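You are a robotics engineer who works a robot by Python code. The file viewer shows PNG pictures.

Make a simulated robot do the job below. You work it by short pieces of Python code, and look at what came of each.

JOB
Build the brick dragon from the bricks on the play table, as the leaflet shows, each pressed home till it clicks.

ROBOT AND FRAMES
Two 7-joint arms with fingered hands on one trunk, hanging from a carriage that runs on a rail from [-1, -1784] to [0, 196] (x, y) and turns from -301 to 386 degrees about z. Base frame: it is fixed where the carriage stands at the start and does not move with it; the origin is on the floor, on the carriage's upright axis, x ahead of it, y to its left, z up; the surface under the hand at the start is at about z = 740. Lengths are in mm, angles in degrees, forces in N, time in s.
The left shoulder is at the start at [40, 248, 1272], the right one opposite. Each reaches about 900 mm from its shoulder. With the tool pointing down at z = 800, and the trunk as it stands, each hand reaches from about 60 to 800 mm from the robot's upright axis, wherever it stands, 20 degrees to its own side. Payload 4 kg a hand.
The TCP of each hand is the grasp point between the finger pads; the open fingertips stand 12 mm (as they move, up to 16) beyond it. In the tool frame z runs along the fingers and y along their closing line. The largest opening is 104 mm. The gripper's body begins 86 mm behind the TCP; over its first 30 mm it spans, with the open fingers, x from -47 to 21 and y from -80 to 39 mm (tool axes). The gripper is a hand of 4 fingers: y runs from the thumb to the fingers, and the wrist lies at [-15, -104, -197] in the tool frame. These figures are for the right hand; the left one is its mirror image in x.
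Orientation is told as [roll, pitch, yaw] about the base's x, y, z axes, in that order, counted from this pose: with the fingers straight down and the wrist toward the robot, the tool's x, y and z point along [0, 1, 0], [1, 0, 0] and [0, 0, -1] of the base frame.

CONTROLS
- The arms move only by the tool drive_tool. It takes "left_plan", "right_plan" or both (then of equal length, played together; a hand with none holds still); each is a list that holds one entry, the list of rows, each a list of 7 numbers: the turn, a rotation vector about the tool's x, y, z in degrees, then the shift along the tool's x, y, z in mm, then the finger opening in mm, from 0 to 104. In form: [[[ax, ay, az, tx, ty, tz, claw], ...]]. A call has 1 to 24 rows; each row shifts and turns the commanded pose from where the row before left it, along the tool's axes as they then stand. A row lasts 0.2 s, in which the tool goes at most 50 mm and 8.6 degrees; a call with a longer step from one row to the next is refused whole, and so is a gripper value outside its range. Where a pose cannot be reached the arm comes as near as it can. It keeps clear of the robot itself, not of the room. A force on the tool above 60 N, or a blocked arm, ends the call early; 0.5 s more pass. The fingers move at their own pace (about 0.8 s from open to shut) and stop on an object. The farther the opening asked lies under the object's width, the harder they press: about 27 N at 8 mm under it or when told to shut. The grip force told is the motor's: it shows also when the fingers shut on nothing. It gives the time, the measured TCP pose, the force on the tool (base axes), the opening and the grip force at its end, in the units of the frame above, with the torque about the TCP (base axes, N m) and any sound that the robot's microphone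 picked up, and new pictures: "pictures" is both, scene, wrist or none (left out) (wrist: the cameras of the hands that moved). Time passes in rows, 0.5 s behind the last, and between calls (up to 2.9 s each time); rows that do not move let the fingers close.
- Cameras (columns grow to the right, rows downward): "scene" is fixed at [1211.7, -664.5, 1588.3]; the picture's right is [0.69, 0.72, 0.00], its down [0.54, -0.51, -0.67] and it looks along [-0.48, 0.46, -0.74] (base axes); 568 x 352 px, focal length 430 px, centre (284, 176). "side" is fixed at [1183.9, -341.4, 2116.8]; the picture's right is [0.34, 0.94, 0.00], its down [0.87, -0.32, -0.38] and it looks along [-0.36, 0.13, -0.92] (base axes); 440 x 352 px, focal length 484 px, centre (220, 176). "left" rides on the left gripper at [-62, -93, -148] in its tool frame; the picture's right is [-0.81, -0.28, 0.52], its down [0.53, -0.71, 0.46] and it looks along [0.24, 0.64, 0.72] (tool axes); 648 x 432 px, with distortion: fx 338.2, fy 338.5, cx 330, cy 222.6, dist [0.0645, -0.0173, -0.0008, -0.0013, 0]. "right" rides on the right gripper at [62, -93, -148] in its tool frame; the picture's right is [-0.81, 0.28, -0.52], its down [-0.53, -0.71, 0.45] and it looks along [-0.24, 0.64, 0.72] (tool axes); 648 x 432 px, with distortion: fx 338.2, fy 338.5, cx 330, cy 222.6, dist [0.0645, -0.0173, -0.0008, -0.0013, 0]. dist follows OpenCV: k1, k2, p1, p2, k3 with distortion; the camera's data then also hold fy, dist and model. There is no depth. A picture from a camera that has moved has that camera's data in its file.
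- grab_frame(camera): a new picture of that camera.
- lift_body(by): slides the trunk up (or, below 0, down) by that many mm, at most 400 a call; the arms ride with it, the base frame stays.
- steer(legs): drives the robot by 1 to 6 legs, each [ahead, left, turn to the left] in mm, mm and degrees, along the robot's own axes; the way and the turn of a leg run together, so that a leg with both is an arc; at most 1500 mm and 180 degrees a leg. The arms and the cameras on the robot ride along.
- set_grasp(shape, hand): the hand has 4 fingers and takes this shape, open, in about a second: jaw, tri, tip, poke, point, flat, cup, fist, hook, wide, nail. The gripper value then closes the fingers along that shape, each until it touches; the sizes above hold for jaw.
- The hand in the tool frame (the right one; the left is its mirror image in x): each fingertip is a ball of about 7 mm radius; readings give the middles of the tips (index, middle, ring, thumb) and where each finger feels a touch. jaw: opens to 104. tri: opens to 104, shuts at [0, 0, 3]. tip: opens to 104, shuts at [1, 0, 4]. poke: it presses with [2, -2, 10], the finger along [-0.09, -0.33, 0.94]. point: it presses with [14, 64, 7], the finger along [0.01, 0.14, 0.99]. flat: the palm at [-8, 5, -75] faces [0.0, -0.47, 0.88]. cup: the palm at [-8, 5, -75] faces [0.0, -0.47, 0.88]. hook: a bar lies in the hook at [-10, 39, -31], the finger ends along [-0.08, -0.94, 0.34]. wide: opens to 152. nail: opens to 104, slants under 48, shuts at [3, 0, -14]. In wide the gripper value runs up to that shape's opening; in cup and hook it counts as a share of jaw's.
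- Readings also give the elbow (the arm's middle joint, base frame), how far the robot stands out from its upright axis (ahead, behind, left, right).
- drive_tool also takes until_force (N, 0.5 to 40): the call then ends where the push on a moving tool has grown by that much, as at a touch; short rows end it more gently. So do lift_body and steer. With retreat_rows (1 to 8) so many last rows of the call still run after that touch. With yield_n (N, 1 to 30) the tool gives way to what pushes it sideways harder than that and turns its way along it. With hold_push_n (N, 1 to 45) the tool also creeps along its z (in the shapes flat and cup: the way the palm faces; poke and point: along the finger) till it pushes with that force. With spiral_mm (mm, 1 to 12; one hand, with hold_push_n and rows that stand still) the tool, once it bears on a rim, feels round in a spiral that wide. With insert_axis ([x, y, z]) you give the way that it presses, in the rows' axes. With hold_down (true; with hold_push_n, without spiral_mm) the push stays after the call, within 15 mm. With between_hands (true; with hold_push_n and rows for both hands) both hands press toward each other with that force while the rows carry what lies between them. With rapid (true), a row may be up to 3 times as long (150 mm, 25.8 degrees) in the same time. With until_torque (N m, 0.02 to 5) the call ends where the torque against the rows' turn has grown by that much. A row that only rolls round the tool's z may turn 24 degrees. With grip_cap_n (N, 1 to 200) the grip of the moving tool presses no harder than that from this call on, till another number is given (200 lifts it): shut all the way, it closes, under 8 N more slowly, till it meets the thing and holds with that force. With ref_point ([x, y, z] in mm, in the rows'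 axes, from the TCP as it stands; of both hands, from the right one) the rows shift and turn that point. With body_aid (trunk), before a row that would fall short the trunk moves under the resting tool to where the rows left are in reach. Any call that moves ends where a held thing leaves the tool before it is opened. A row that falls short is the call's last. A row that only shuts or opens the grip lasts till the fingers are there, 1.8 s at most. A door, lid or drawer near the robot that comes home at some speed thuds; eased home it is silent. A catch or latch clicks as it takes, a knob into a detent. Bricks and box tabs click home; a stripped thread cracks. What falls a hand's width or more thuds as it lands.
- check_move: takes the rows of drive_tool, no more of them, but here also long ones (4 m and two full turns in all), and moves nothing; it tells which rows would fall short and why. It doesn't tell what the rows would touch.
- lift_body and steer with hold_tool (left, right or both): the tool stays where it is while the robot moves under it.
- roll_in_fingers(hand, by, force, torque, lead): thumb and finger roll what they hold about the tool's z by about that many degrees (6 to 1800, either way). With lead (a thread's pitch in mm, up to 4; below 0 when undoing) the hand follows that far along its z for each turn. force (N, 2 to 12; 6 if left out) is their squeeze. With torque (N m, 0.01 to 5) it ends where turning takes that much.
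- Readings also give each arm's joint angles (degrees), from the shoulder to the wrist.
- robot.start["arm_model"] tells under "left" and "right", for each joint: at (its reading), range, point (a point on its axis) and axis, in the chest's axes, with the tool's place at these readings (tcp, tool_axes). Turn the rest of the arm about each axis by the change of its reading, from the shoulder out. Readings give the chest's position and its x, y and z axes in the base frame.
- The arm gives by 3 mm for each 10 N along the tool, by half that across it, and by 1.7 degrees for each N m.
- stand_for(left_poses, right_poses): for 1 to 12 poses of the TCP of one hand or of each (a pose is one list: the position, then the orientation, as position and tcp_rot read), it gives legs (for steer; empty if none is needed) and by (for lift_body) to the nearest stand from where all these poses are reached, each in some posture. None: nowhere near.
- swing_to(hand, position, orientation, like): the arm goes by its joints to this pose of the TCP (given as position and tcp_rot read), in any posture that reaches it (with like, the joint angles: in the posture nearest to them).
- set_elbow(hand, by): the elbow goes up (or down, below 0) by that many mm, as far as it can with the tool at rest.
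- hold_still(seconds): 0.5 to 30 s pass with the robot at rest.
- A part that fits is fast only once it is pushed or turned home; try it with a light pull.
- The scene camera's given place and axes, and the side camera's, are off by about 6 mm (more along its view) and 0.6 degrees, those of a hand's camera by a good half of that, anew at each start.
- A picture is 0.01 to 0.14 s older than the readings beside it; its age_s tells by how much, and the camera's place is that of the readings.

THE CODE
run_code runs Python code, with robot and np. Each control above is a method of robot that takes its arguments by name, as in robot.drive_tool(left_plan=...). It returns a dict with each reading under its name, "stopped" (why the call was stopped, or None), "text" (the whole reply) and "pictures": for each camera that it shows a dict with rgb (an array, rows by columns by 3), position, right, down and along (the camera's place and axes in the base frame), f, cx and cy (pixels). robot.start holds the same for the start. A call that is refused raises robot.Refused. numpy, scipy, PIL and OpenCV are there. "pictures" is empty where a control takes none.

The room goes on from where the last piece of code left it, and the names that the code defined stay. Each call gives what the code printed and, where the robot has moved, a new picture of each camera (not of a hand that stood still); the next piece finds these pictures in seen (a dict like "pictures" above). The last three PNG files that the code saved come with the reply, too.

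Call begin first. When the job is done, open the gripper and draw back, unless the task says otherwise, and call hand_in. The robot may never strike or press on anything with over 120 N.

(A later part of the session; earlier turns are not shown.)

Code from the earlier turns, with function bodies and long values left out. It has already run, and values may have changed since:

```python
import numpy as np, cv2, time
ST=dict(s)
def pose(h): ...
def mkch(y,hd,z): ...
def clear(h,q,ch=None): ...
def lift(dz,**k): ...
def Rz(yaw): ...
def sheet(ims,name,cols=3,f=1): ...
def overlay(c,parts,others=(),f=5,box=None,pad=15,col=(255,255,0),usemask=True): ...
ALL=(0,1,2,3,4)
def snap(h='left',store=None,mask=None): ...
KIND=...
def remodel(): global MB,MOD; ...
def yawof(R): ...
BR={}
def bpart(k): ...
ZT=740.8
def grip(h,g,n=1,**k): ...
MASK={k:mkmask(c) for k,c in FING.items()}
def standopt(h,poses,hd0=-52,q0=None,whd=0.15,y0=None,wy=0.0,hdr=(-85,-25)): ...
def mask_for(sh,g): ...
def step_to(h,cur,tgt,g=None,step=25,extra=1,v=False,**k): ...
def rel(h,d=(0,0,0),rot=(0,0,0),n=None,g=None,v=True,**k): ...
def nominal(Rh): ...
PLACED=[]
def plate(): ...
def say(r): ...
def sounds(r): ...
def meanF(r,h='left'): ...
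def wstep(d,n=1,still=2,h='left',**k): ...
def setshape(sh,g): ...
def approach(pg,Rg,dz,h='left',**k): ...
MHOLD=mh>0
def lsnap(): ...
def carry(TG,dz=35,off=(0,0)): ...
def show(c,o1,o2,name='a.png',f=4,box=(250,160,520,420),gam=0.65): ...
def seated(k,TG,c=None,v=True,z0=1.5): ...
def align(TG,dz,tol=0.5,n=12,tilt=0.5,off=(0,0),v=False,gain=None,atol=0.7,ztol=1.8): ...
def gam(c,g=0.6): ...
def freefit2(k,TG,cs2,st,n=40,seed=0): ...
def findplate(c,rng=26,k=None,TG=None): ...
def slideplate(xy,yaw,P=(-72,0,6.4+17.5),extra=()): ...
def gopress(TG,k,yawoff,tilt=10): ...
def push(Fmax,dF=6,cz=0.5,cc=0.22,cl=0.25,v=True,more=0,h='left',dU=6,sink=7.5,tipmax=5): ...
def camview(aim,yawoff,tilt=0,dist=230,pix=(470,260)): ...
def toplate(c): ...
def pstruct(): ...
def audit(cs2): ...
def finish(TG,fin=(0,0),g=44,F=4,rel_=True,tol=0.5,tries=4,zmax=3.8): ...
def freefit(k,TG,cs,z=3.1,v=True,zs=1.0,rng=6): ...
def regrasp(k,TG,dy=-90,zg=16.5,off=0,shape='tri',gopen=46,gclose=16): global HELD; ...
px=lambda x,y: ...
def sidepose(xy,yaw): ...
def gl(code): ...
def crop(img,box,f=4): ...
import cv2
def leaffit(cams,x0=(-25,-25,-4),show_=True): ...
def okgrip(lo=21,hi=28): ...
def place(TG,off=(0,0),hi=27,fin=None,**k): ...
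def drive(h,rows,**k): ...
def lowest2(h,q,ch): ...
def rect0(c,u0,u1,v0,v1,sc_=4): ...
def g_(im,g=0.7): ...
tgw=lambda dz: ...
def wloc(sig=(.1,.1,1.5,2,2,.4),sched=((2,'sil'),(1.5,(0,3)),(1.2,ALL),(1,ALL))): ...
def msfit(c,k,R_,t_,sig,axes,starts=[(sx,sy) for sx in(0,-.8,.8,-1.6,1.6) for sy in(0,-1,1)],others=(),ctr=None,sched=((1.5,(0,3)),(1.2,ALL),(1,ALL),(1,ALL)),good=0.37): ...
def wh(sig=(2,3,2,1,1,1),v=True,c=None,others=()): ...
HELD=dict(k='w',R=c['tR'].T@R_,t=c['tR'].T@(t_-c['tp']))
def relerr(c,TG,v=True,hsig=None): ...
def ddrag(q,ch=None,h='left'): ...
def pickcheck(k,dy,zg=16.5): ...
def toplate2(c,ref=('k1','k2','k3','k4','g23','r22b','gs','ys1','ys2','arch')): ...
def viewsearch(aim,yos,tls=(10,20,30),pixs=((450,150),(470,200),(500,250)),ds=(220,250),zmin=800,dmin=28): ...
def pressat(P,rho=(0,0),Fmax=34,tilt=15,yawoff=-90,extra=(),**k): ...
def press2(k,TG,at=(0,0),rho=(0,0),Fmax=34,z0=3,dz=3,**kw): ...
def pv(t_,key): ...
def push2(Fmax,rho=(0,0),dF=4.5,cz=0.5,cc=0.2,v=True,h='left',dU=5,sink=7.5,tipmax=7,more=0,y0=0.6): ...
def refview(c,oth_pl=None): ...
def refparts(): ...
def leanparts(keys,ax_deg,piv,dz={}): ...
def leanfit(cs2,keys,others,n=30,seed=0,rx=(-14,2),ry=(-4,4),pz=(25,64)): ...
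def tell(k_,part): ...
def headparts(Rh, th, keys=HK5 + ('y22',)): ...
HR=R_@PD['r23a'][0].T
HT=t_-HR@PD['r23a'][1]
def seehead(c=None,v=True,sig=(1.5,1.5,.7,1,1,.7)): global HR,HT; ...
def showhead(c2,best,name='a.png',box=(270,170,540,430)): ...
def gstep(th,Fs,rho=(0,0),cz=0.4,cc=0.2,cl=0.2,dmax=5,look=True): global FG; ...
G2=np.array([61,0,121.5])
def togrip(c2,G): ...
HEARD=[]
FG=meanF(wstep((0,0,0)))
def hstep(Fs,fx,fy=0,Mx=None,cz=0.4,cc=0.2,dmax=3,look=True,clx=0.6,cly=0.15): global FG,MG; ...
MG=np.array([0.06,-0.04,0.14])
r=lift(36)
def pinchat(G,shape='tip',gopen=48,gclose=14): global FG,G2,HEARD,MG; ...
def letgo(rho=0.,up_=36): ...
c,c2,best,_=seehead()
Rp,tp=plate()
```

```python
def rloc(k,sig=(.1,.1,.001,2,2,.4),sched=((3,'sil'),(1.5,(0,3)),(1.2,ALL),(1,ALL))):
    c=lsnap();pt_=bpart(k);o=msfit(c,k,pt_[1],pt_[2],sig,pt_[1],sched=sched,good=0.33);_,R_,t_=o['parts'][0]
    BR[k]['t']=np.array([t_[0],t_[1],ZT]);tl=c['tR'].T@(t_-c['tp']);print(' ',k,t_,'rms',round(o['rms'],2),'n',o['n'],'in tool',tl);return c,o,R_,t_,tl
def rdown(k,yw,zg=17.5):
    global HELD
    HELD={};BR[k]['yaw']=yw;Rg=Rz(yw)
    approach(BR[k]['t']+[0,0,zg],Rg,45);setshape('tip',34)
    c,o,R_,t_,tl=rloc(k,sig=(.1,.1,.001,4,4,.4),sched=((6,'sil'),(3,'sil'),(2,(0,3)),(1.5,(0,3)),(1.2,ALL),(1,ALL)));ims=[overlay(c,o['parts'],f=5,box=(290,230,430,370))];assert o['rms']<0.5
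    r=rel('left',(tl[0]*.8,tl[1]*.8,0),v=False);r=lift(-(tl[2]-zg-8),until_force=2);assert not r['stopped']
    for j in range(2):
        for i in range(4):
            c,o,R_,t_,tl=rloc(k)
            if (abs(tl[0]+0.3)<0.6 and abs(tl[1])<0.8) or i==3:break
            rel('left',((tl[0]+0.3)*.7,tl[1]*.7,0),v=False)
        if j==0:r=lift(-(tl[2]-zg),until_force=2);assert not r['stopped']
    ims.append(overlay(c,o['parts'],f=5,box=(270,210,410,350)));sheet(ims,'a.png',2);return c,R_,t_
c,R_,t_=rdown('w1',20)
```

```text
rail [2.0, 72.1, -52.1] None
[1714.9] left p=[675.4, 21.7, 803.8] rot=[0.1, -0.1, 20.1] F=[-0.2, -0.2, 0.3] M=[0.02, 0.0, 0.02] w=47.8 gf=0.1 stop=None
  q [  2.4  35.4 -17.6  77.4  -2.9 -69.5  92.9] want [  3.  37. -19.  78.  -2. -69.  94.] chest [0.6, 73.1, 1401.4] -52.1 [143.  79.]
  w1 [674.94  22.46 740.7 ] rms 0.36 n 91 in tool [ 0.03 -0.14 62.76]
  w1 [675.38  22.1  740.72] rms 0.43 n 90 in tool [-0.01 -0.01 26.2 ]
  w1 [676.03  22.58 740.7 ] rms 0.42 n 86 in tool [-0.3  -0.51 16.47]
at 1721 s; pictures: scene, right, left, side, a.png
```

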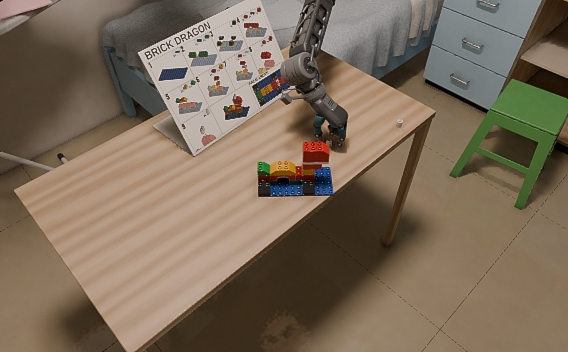

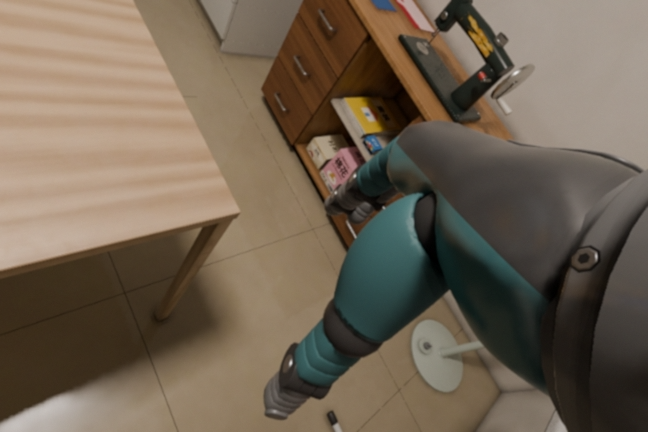

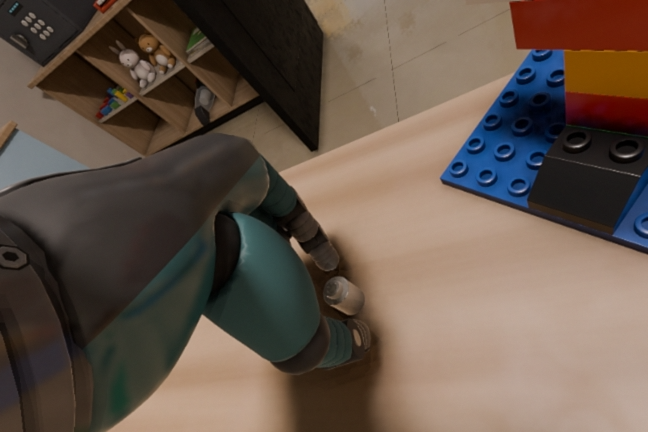

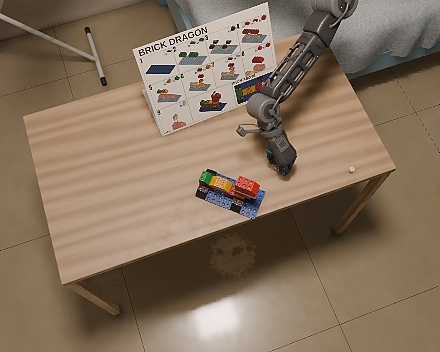

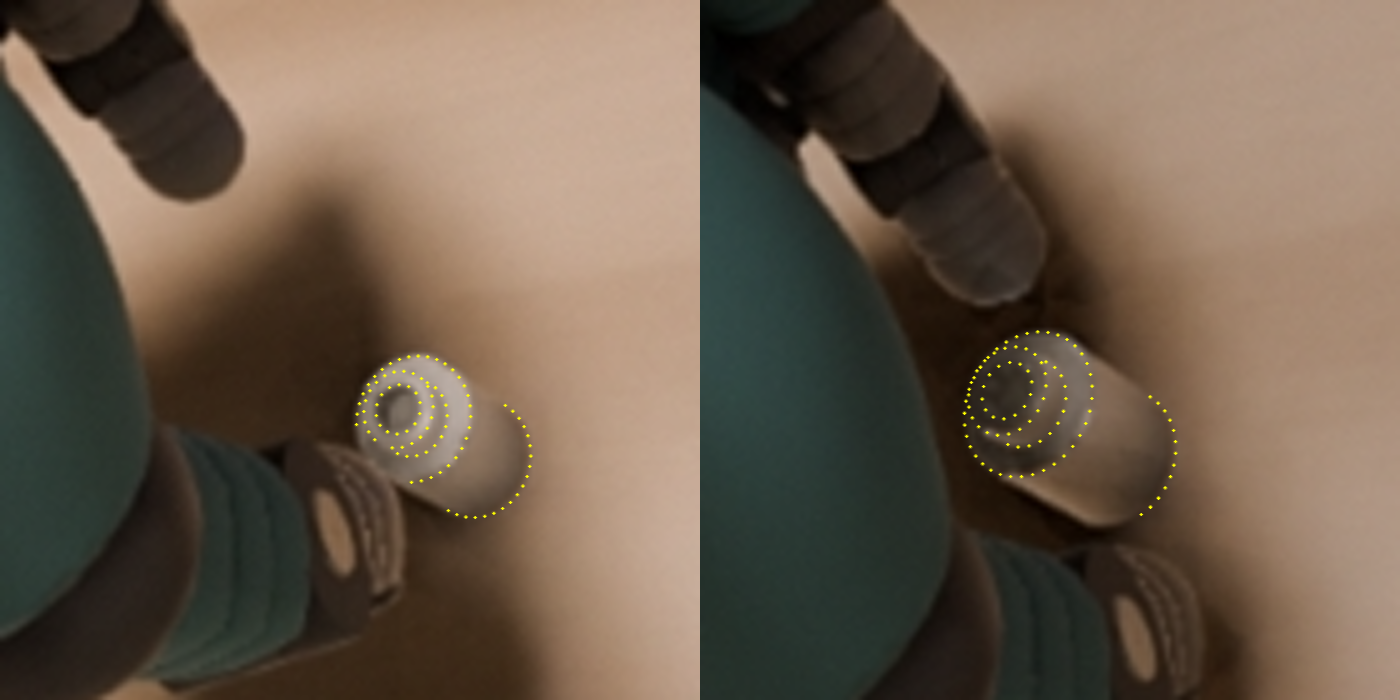

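```python
def rgrab(k):
    global HELD
    c,o,R_,t_,tl=rloc(k)
    if tl[2]<17.3:lift(18-tl[2]);c,o,R_,t_,tl=rloc(k)
    HELD=dict(k=k,R=c['tR'].T@R_,t=tl);HELD['Rn']=nominal(HELD['R'])
    r=grip('left',19,1);r=grip('left',4,3,grip_cap_n=15);say(r)
    c1,o=wh(sig=(.7,.7,.001,1.5,1.5,.3))
    r=lift(30);say(r);c,o=wh(sig=(1.5,1.5,.001,.7,.7,.4))
    sheet([crop(g_(c1['rgb'],.7),(270,220,410,360),5),overlay(c,o['parts'],f=5,box=(270,220,410,360))],'a.png',2);return c
c=rgrab('w1'); print({a_:(np.shape(b_)) for a_,b_ in MOD['w1'].items()})
```

```text
w1 [676.06  22.58 740.65] rms 0.42 n 88 in tool [-0.31 -0.47 16.51]
  w1 [676.11  22.85 740.8 ] rms 0.45 n 93 in tool [ 0.14  0.34 18.58]
  [1724.0] z=759.3 F=[-0.1, 0.7, -0.4] M=[0.0, 0.04, 0.02] w=14.4 gf=15.1 touch=[[-1.2, 8.4, 2.1], None, None, [-1.5, -8.5, 1.4]] []
 inhand [-0.94  0.82 18.56] dev [0.23 0.11 0.12] rms 0.45 n 44 z 740.8
  [1725.1] z=789.4 F=[-0.3, 0.5, 0.0] M=[0.01, 0.0, -0.01] w=14.4 gf=15.2 touch=[[-0.8, 8.0, 3.0], None, None, [-1.2, -7.9, 1.9]] []
 inhand [-0.98  1.1  18.71] dev [0.84 0.65 0.12] rms 0.36 n 46 z 770.4
{'kind': (), 'nx': (), 'ny': (), 'h': (), 'X': (132, 3), 'T': (132, 3), 'K': (132,), 'sol': (0,), 'cyl': (2, 5), 'N': (132, 2, 3)}
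at 1725 s; pictures: scene, right, left, side, a.png
```

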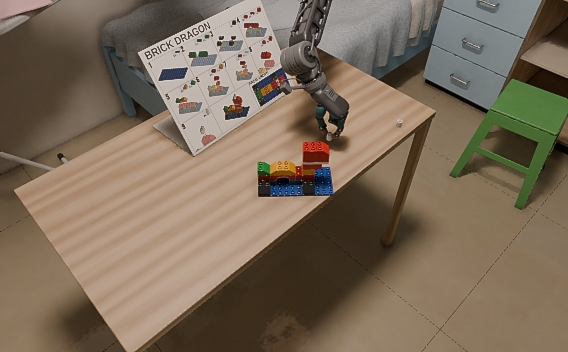

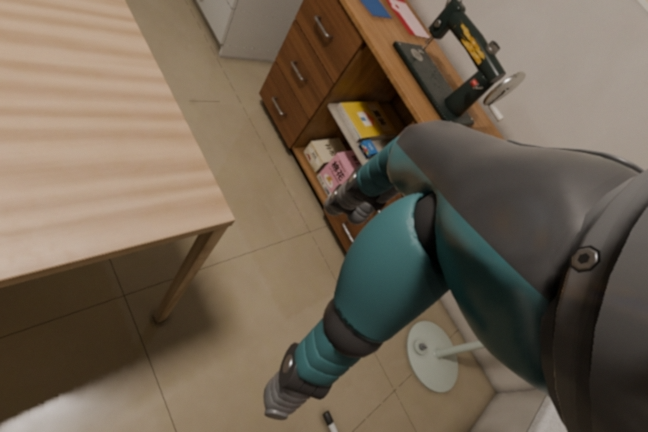

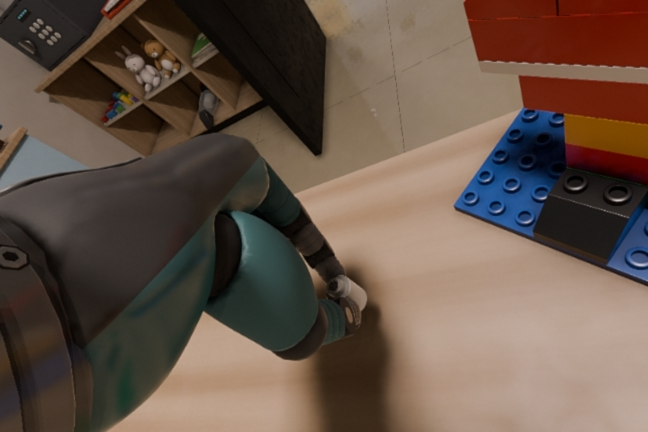

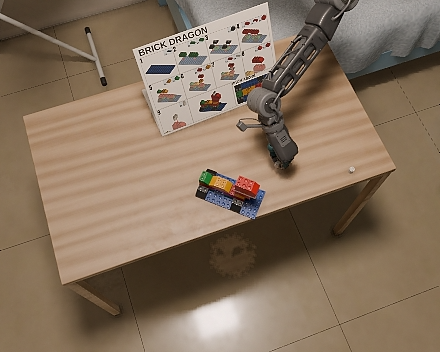

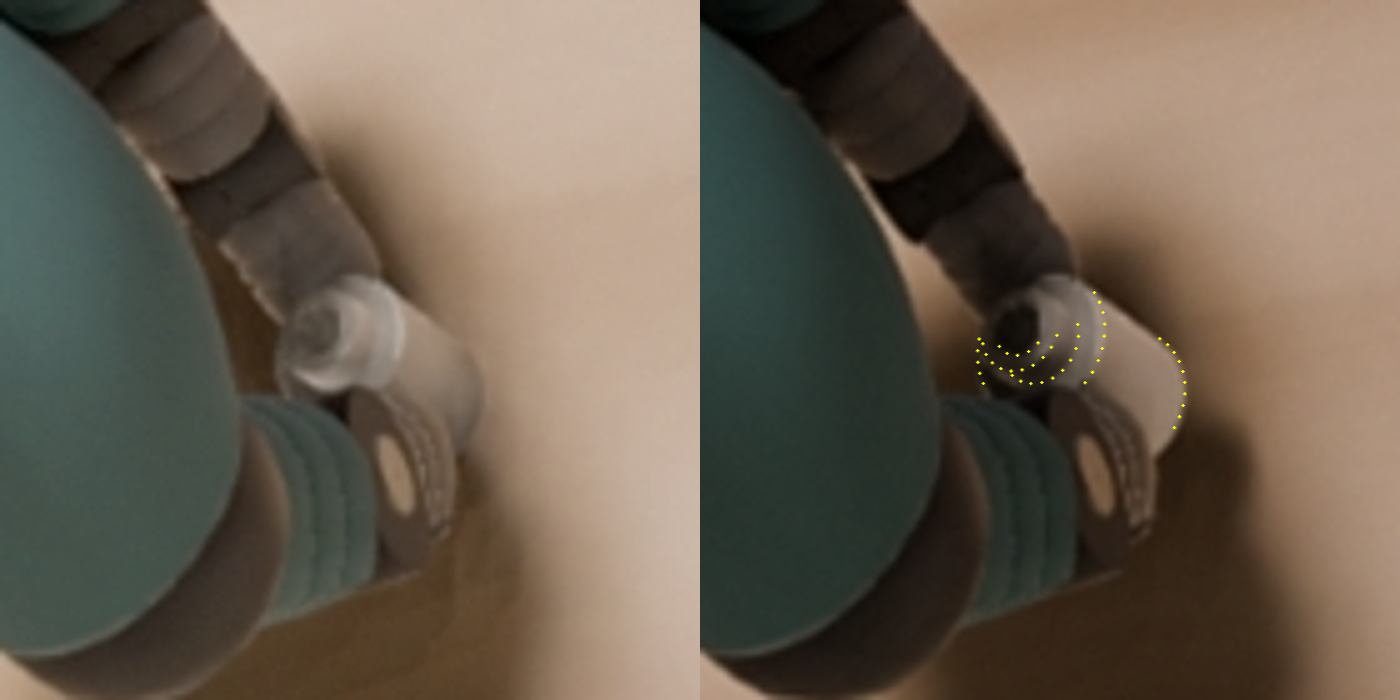

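```python
import inspect
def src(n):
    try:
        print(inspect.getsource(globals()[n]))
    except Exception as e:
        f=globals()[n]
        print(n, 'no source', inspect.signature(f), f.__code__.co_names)
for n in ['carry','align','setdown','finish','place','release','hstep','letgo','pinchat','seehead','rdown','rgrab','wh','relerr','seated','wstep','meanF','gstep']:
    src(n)
print(HELD)
print(PLACED)
```

```text
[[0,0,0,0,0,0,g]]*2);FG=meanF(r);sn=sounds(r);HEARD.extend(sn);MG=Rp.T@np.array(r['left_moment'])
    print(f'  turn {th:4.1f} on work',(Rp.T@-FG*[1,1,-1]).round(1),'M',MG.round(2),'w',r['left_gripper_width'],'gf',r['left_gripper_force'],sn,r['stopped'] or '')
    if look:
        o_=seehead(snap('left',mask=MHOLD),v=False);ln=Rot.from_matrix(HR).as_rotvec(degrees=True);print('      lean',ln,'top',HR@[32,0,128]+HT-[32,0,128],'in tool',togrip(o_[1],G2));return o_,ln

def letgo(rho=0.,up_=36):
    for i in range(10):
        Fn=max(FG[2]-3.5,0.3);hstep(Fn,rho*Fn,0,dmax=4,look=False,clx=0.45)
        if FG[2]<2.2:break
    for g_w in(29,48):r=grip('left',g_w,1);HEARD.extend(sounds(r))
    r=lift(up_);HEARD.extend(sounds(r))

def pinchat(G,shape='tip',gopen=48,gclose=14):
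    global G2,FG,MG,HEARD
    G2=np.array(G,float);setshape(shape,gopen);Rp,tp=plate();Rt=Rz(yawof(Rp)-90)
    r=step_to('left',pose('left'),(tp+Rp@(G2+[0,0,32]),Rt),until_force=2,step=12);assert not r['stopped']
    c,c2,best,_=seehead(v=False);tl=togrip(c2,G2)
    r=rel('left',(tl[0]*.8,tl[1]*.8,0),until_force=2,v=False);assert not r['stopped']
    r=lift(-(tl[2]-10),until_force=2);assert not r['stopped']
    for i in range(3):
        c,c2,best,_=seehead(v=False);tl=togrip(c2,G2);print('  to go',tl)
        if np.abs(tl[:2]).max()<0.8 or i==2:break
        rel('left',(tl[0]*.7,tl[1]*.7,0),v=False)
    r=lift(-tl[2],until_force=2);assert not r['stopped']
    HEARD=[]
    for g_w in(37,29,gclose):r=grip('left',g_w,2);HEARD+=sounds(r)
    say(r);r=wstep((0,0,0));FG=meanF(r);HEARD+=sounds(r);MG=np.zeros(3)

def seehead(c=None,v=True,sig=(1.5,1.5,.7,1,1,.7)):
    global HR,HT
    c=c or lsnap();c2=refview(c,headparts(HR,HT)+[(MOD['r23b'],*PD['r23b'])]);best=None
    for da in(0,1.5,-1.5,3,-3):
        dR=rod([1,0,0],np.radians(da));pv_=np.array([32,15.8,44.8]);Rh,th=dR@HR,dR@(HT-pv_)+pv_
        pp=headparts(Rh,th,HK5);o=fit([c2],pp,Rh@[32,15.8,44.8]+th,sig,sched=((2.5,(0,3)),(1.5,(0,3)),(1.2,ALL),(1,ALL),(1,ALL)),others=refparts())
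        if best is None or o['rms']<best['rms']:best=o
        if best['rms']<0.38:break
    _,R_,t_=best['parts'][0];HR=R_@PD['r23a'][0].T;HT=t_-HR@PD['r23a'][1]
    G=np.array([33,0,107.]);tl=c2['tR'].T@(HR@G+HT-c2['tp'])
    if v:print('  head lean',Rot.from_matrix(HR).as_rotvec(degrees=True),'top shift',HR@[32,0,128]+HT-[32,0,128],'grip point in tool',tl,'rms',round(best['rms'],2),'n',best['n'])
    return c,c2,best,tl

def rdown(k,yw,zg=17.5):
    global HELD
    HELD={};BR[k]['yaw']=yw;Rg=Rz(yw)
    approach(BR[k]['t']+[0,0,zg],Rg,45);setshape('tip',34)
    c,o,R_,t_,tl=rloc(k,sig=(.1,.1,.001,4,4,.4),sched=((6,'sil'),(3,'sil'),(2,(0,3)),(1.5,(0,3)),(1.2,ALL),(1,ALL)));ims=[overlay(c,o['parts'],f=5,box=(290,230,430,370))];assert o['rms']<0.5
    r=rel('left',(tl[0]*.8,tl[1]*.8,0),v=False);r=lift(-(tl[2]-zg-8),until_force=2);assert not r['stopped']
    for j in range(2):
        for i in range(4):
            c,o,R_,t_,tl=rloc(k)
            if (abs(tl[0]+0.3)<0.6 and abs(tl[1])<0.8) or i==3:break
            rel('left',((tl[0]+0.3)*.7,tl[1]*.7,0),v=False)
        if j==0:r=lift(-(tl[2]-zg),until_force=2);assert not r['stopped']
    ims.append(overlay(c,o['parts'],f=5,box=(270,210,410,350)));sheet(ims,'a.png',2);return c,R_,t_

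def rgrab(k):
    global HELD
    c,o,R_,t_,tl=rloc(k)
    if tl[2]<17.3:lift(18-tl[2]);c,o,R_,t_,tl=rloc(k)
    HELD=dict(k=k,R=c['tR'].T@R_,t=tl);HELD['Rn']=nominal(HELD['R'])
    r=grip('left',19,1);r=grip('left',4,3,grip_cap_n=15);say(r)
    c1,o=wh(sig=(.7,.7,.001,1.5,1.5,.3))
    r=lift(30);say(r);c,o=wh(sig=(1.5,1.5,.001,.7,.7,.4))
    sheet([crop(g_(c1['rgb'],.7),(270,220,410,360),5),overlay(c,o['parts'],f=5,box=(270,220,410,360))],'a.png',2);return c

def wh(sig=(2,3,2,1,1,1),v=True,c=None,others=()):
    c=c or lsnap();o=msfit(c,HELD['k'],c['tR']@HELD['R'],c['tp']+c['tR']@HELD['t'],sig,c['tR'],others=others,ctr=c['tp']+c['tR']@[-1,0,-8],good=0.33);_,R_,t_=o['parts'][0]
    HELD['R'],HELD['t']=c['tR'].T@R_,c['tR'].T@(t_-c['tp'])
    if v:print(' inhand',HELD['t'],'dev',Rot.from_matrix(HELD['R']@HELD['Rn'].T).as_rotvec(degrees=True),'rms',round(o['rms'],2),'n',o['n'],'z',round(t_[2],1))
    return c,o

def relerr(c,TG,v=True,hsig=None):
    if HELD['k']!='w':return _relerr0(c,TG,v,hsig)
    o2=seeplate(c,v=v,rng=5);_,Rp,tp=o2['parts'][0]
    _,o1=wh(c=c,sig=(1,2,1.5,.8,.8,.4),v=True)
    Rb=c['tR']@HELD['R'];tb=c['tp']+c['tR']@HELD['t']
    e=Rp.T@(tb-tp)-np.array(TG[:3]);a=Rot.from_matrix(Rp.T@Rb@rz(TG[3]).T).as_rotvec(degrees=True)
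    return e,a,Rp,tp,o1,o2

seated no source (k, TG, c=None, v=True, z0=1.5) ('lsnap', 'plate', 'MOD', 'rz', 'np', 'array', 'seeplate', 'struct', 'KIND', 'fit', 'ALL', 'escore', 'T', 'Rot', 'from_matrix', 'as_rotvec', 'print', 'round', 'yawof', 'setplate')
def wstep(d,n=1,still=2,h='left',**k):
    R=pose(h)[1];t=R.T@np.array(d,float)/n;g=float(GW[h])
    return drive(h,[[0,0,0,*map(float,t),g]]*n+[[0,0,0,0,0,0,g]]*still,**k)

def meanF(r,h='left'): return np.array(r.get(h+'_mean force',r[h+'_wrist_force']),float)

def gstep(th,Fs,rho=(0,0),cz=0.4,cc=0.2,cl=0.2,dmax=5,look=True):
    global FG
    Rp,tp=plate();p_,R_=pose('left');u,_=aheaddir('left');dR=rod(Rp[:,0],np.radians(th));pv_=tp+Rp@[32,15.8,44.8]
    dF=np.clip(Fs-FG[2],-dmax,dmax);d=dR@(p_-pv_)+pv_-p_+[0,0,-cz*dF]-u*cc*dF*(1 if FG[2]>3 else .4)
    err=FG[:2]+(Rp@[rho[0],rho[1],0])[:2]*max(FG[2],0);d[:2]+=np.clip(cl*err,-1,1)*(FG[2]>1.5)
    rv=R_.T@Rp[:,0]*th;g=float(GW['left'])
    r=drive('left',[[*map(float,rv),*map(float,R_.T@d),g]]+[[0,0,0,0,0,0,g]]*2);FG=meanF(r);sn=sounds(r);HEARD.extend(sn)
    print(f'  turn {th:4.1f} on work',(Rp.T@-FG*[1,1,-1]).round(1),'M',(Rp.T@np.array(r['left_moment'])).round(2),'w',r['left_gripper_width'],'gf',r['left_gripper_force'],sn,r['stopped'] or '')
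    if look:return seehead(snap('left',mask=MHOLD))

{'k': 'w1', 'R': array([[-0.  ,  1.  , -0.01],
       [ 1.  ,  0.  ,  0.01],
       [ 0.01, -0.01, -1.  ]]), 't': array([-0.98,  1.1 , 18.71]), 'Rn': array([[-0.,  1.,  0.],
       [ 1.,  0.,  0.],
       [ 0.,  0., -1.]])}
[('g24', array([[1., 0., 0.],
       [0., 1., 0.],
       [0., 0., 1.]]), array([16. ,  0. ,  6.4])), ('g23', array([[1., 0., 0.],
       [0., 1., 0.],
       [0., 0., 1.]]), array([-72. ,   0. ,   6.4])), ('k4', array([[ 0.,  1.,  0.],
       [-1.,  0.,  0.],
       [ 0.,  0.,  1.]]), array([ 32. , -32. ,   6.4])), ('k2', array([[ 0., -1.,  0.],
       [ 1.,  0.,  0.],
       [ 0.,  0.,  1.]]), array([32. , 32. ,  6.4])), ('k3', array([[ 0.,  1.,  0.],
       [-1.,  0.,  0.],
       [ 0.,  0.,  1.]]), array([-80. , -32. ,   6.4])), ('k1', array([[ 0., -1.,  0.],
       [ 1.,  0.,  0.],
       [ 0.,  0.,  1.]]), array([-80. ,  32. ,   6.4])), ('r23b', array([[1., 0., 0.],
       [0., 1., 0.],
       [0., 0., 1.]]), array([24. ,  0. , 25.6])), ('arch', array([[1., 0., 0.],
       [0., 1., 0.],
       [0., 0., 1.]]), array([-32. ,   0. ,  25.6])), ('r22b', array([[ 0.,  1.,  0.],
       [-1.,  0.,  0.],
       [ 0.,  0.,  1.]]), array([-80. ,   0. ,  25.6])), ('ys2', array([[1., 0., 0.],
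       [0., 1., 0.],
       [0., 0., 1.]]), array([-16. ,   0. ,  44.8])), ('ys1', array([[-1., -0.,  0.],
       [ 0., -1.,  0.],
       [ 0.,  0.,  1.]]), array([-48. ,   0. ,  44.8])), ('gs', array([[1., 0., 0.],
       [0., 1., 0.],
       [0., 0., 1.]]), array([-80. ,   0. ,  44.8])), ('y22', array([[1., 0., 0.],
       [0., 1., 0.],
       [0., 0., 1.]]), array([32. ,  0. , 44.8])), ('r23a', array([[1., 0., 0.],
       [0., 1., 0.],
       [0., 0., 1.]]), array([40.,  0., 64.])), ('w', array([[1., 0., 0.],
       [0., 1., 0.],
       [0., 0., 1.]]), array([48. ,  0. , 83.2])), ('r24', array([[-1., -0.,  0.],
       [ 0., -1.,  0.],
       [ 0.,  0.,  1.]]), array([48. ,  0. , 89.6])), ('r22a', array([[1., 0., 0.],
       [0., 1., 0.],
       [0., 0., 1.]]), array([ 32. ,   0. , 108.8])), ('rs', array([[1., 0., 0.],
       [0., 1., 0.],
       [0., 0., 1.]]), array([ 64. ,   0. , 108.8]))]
at 1725 s; pictures: none, as the robot has not moved
```

```python
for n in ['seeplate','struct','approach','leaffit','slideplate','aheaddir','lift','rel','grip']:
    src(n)
print(plate(), HR, HT)
```

```text
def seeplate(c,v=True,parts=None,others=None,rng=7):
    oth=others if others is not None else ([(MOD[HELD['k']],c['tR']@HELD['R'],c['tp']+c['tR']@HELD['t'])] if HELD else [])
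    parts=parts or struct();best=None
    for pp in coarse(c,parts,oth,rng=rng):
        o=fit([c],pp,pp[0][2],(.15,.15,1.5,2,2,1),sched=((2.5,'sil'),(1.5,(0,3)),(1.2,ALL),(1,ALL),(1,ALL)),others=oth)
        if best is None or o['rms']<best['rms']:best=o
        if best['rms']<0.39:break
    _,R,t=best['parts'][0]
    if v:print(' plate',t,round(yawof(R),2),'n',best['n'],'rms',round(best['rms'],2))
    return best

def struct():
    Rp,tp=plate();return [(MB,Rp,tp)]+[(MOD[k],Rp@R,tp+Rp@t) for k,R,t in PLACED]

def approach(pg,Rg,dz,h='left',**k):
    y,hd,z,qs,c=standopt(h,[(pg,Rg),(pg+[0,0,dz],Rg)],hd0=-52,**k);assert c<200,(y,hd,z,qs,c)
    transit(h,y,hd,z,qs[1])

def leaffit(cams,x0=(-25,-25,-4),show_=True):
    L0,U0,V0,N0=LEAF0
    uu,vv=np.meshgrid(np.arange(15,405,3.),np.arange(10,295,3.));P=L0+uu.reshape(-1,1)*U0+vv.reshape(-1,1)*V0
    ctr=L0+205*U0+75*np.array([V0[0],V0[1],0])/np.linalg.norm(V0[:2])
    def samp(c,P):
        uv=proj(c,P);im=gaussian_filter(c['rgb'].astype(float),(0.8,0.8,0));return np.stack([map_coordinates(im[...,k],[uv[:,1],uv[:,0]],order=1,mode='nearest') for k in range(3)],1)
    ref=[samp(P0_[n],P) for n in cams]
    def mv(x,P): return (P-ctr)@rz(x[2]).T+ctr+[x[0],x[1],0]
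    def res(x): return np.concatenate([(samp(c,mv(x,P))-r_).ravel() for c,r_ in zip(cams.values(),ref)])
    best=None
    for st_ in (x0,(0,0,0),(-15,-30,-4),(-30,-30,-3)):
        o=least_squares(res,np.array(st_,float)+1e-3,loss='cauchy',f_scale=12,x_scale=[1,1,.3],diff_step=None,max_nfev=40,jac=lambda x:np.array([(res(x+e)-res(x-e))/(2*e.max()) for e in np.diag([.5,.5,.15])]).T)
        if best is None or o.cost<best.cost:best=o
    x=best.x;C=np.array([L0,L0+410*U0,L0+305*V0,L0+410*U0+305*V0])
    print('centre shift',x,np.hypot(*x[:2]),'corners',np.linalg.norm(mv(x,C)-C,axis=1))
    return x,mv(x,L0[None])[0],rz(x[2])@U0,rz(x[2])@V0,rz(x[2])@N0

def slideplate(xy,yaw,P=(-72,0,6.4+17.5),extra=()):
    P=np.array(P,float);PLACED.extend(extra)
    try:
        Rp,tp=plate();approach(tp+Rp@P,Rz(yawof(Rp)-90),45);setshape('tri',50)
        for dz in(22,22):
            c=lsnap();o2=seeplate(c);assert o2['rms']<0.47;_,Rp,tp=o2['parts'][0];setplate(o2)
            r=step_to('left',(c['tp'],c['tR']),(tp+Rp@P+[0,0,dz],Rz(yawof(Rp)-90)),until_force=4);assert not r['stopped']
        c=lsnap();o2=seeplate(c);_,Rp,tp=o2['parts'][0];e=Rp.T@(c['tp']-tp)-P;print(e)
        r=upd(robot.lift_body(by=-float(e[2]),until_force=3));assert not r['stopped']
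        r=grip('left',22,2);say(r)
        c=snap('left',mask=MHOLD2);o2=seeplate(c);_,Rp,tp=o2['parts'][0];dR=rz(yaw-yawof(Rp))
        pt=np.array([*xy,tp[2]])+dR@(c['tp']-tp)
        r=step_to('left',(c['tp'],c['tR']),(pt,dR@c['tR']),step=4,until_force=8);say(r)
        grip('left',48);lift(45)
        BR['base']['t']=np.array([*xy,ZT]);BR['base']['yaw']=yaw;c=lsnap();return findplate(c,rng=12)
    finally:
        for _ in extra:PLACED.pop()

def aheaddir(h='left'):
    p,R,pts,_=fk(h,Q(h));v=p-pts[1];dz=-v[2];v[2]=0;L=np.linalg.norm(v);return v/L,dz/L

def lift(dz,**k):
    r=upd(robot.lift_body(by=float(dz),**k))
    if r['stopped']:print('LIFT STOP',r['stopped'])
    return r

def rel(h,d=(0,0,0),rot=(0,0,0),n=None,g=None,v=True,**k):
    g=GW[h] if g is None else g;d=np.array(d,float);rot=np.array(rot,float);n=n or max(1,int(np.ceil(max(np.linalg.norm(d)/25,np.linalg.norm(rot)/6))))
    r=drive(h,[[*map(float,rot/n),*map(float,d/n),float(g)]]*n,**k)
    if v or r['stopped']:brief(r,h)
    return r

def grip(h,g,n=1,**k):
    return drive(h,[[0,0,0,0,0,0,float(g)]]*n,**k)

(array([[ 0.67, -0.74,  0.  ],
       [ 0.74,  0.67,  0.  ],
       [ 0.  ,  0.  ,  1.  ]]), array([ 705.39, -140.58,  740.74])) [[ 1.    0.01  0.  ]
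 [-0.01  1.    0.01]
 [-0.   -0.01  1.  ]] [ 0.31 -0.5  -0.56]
at 1725 s; pictures: none, as the robot has not moved
```

```python
HELD['sig']=(.7,.7,.001,.7,.7,.3)
TG=(40,8,128,0)
c,o1,o2=carry(TG,42)
e,a,Rp,tp,o1,o2=relerr(c,TG);print(e,a,o1['rms'],o1['n'],o2['rms'],o2['n'])
show(c,o1,o2)
```

```text
rail [-0.6, -176.3, -52.4] None
[1732.6] left p=[725.3, -106.9, 929.8] rot=[-0.5, -1.0, 47.7] F=[-0.3, 0.2, 0.3] M=[-0.01, -0.03, 0.02] w=14.4 gf=15.0 stop=None
  q [ -1.7  40.8  -6.4  75.6   3.8 -79.5 104.7] want [ -1.  42.  -8.  75.   5. -79. 106.] chest [-0.2, -175.1, 1497.4] -52.0 [210. 206.]
 plate [ 705.62 -140.84  741.11] 47.51 n 2801 rms 0.43
 inhand [-0.88  1.03 18.7 ] dev [0.99 0.55 0.12] chg [ 0.15 -0.11 -0.    0.13 -0.03 -0.  ] n 48 rms 0.35
 plate [ 705.62 -140.85  741.09] 47.51 n 2799 rms 0.43
 inhand [-0.88  1.03 18.7 ] dev [0.99 0.55 0.12] chg [ 0.15 -0.11 -0.    0.13 -0.03 -0.  ] n 48 rms 0.35
[-1.01 -0.61 42.  ] [ 0.27 -0.32  0.  ] 0.34510075092939696 48 0.4282073727446924 2799
at 1733 s; pictures: scene, right, left, side, a.png
```

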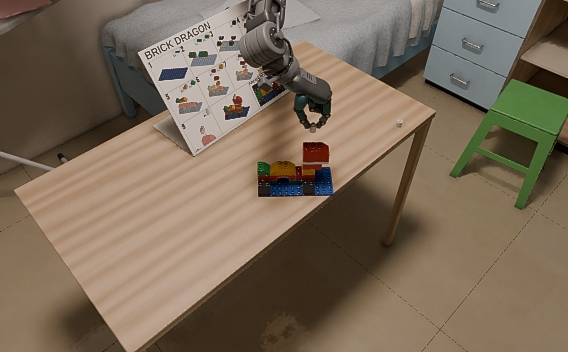

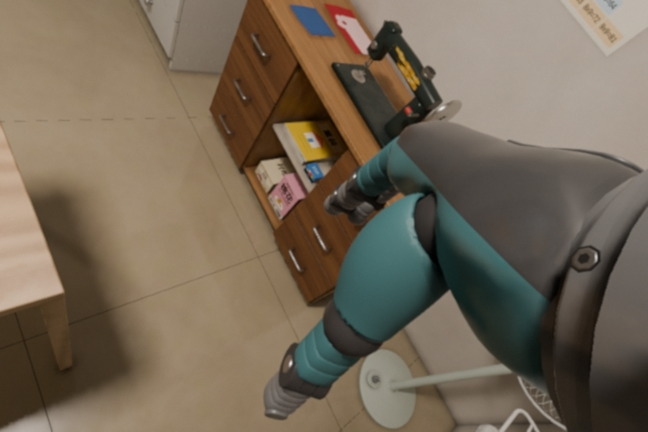

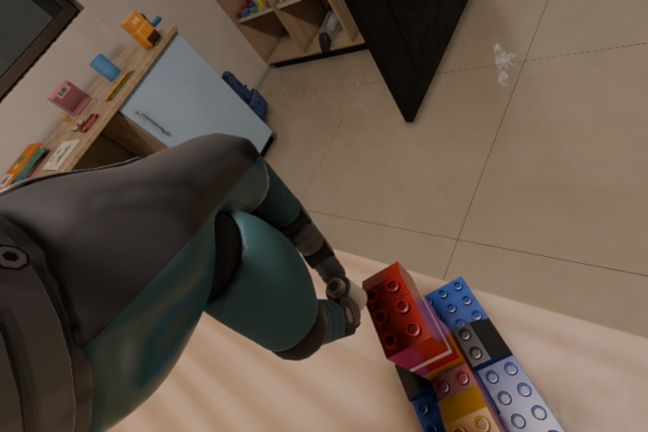

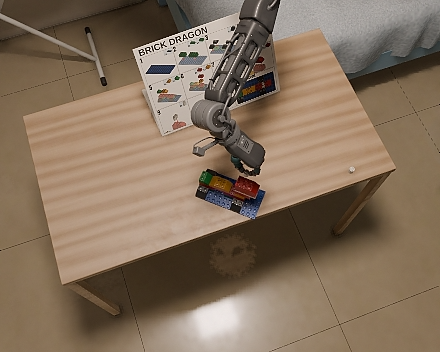

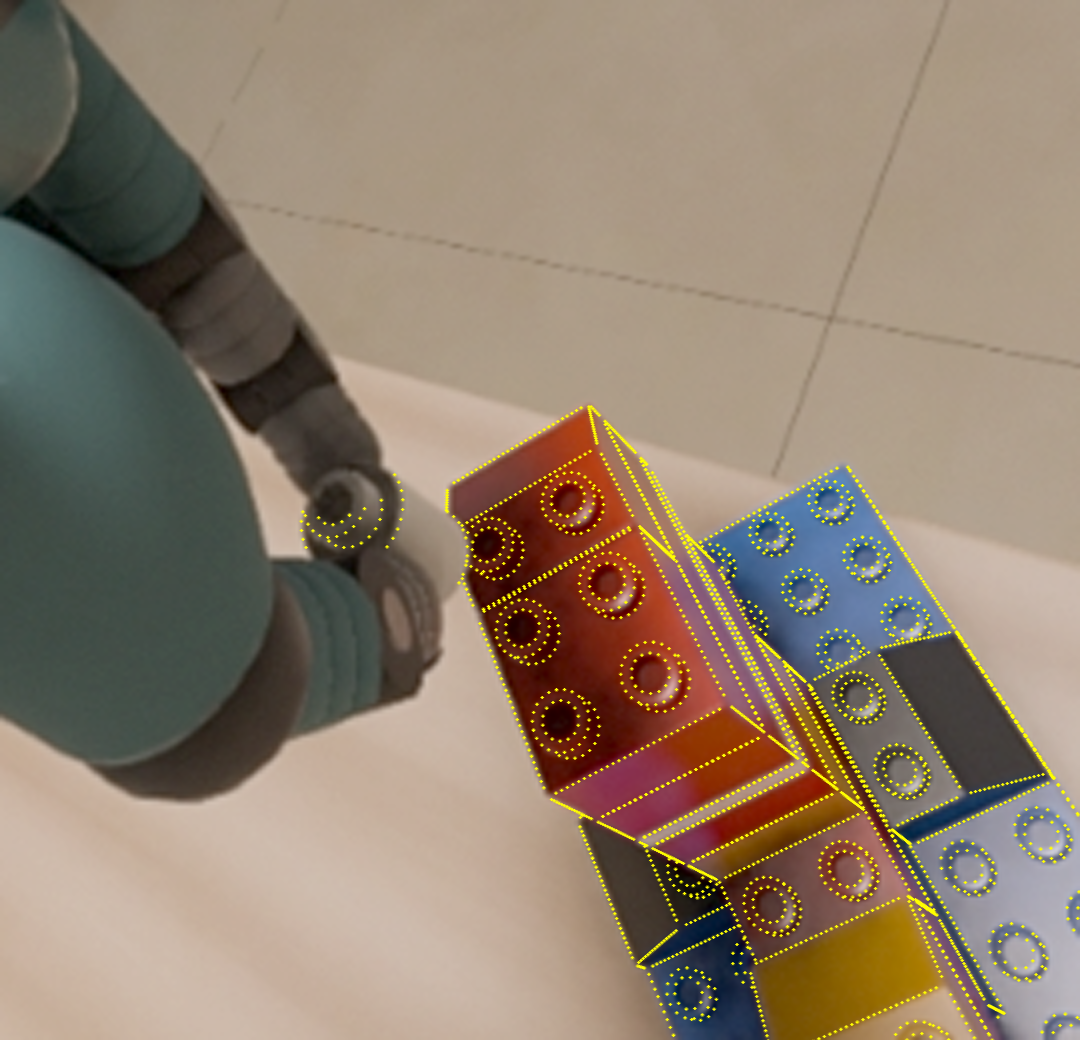

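```python
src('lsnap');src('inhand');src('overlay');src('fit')
box=(310,255,390,335)
m=c['mask']
im=g_(c['rgb'],.6)
a1=crop(im,box,9);a2=overlay(c,o1['parts'],f=9,box=box)
mm=np.array(m).astype(bool);im2=np.array(im).copy();im2[mm]=im2[mm]*[1,.6,.6]
sheet([a1,a2,crop(im2,box,9)],'a.png',3)
```

```text
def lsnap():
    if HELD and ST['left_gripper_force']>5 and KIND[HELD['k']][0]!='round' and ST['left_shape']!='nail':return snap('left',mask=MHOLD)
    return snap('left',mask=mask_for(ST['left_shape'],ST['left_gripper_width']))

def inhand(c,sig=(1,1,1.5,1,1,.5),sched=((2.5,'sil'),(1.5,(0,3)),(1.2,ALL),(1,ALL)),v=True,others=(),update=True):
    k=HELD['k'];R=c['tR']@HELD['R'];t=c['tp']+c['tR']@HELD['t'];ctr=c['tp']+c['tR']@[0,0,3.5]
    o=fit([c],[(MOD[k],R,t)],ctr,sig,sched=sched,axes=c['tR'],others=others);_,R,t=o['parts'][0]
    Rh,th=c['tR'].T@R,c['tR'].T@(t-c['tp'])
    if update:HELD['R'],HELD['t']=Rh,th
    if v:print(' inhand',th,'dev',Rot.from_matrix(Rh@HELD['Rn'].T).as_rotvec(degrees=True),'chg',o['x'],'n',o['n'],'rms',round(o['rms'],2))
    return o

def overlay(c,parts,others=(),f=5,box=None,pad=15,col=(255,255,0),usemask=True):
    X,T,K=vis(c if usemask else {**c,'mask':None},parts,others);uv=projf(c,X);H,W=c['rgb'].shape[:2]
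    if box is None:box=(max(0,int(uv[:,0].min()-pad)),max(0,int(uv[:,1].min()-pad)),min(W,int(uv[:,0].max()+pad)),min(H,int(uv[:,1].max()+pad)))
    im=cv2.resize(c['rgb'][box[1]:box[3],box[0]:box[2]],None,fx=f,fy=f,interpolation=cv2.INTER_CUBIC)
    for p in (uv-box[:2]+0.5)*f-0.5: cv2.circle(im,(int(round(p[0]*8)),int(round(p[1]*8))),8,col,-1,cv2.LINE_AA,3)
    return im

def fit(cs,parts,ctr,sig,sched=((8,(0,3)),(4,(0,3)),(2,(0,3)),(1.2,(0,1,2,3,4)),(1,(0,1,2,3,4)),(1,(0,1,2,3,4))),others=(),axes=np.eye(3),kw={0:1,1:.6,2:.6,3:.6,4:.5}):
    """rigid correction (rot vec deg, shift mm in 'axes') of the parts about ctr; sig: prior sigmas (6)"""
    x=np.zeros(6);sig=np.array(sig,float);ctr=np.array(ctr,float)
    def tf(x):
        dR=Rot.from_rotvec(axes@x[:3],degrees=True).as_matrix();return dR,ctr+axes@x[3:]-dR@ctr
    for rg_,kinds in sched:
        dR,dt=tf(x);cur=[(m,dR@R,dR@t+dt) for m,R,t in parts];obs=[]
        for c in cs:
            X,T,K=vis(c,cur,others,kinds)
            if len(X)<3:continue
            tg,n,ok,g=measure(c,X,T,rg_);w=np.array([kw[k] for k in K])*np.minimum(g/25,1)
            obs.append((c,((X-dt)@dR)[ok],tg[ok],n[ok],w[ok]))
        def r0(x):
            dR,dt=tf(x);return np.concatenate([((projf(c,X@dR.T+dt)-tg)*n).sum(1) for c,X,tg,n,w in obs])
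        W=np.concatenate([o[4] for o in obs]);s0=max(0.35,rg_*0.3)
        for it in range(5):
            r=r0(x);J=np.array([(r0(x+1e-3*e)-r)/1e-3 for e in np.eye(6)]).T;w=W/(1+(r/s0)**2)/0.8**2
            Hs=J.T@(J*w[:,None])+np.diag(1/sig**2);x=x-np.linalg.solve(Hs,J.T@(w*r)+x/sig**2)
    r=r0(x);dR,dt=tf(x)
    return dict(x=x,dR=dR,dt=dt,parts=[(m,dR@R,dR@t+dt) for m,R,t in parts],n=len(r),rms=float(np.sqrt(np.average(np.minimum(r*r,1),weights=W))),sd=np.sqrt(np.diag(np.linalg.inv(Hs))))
at 1733 s; pictures: none, as the robot has not moved
```

View /tmp/a.png

```text
The path /tmp/a.png does not exist. Please provide a valid path.
```

```python
import os
print(os.getcwd());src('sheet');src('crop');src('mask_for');print(type(m),getattr(m,'shape',None),getattr(m,'dtype',None))
sheet([a1,a2,crop(im2,box,9)],'b.png',2)
```

```text
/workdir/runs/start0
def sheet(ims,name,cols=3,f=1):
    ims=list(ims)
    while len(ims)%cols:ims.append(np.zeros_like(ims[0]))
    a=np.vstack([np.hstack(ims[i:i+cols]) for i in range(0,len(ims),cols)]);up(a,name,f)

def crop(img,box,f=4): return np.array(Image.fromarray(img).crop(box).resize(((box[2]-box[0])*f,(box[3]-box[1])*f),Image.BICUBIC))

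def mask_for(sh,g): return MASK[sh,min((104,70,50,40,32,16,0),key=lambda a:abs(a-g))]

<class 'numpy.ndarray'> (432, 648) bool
at 1733 s; pictures: b.png
```

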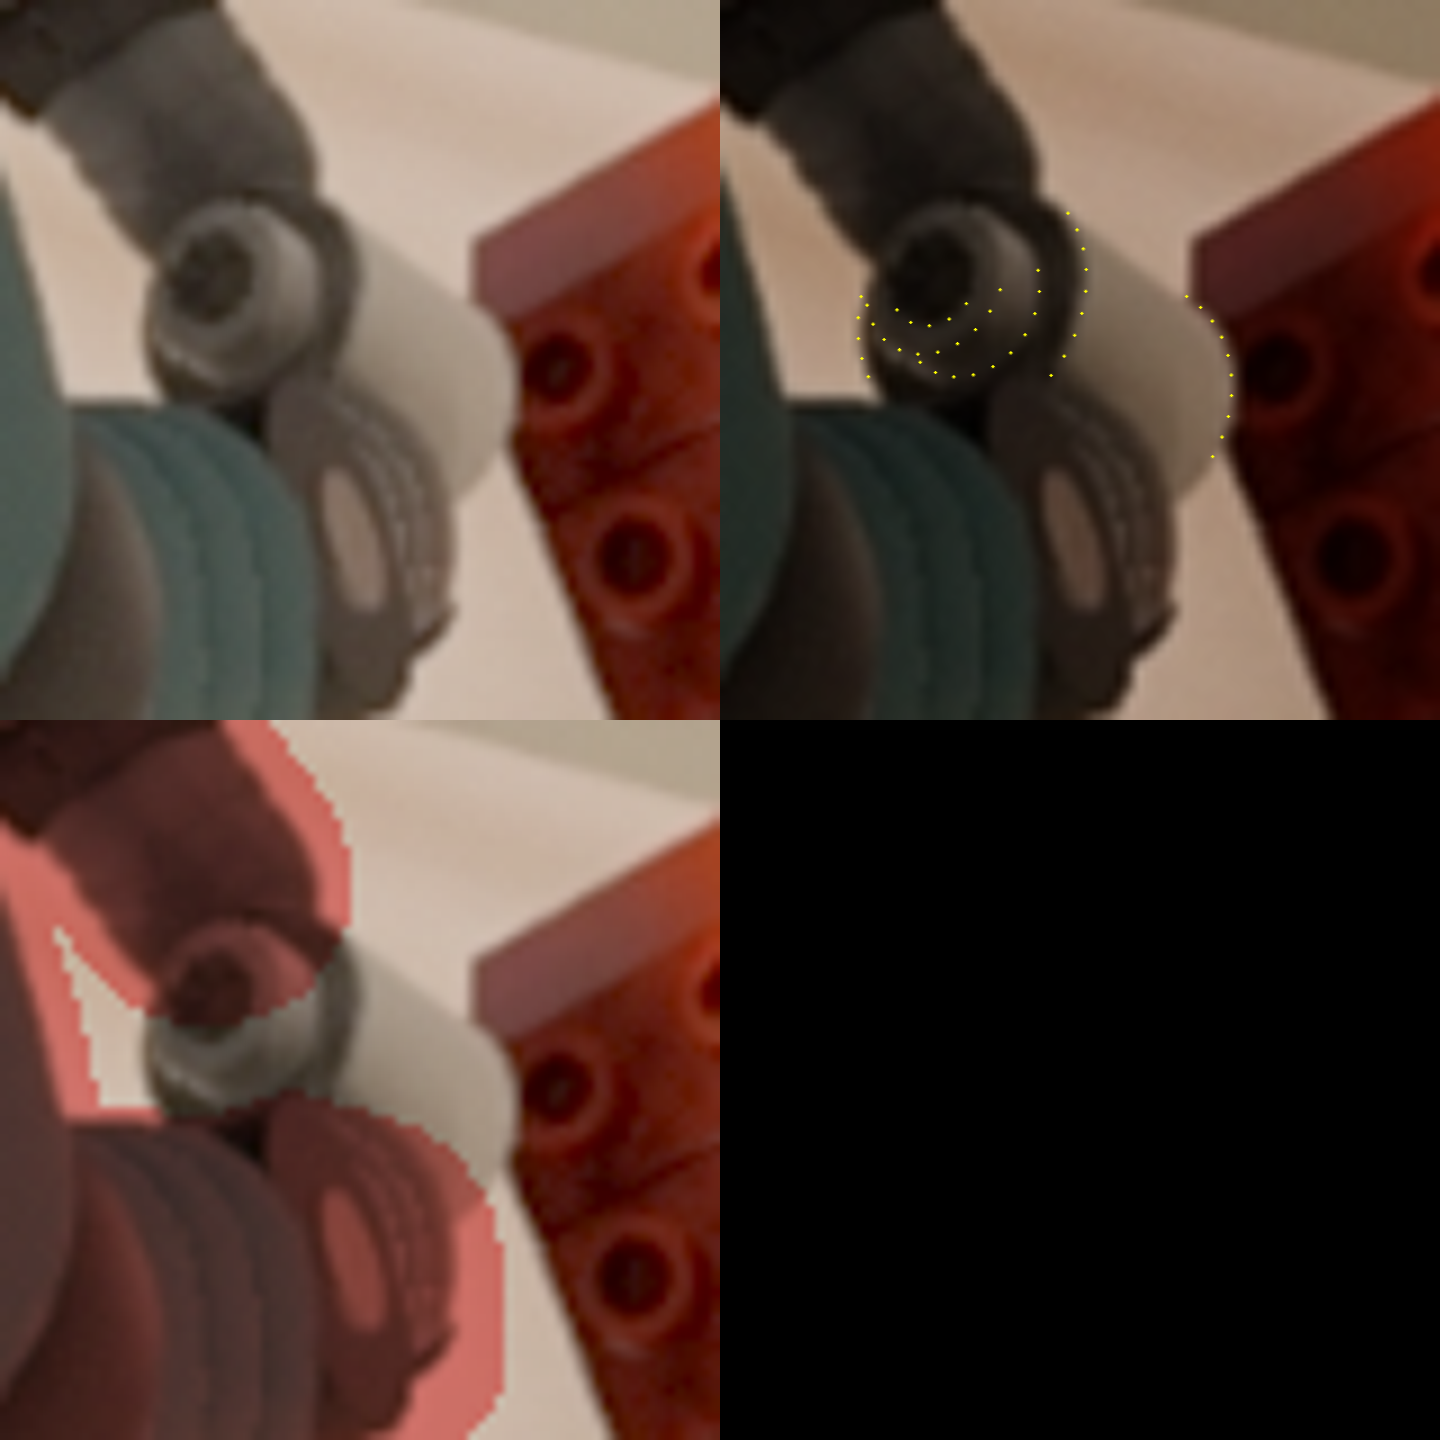

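```python
print(MOD['w1']['cyl']);MODR0=dict(MOD['w1'])
def roundmod(cp):
    m=dict(MODR0);r_=float(np.hypot(*m['X'][:,:2].T).max());d=np.hypot(*cp[:2]);a0=np.arctan2(cp[1],cp[0]);da=np.arccos(r_/d);zs=np.arange(1.5,18.1,1.2);X=[]
    for sg in(1,-1):X+=[[(r_+.02)*np.cos(a0+sg*da),(r_+.02)*np.sin(a0+sg*da),z] for z in zs]
    X=np.array(X);m['X']=np.vstack([m['X'],X]);m['T']=np.vstack([m['T'],np.tile([0,0,1.],(len(X),1))]);m['K']=np.r_[m['K'],np.zeros(len(X),int)]
    N=np.zeros((len(X),2,3));N[:,0,2]=1;N[:,1,2]=-1;m['N']=np.vstack([m['N'],N]);return m
Rb=c['tR']@HELD['R'];tb=c['tp']+c['tR']@HELD['t']
MOD['w1']=roundmod(Rb.T@(np.array(c['position'])-tb))
mk=MASK['tip',16].astype(np.uint8).copy()
def P9(pts): return np.array([[310+x/9,255+y/9] for x,y in pts])
reg=P9([(140,270),(200,195),(290,185),(350,190),(560,300),(560,560),(480,560),(455,470),(400,395),(330,360),(270,390),(200,405),(135,360)])
cv2.fillPoly(mk,[np.round(reg*8).astype(np.int32)],0,shift=3)
MROUND=mk.astype(bool)
def lsnap():
    if HELD and ST['left_gripper_force']>2 and KIND[HELD['k']][0]=='round':return snap('left',mask=MROUND)
    if HELD and ST['left_gripper_force']>5 and KIND[HELD['k']][0]!='round' and ST['left_shape']!='nail':return snap('left',mask=MHOLD)
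    return snap('left',mask=mask_for(ST['left_shape'],ST['left_gripper_width']))
c=lsnap();H0=dict(HELD)
c,o=wh(c=c,sig=(2,2,.001,.7,.7,.5));print(o['sd'])
sheet([overlay({**c,'rgb':g_(c['rgb'],.6)},o['parts'],f=12,box=box)],'a.png',1)
```

```text
[[ 0.    0.    0.   19.2   7.78]
 [ 0.    0.   19.2  23.3   4.68]]
 inhand [-0.74  0.4  18.73] dev [2.32 0.44 0.13] rms 0.29 n 84 z 910.8
[0.92 0.61 0.   0.22 0.32 0.43]
at 1733 s; pictures: a.png
```

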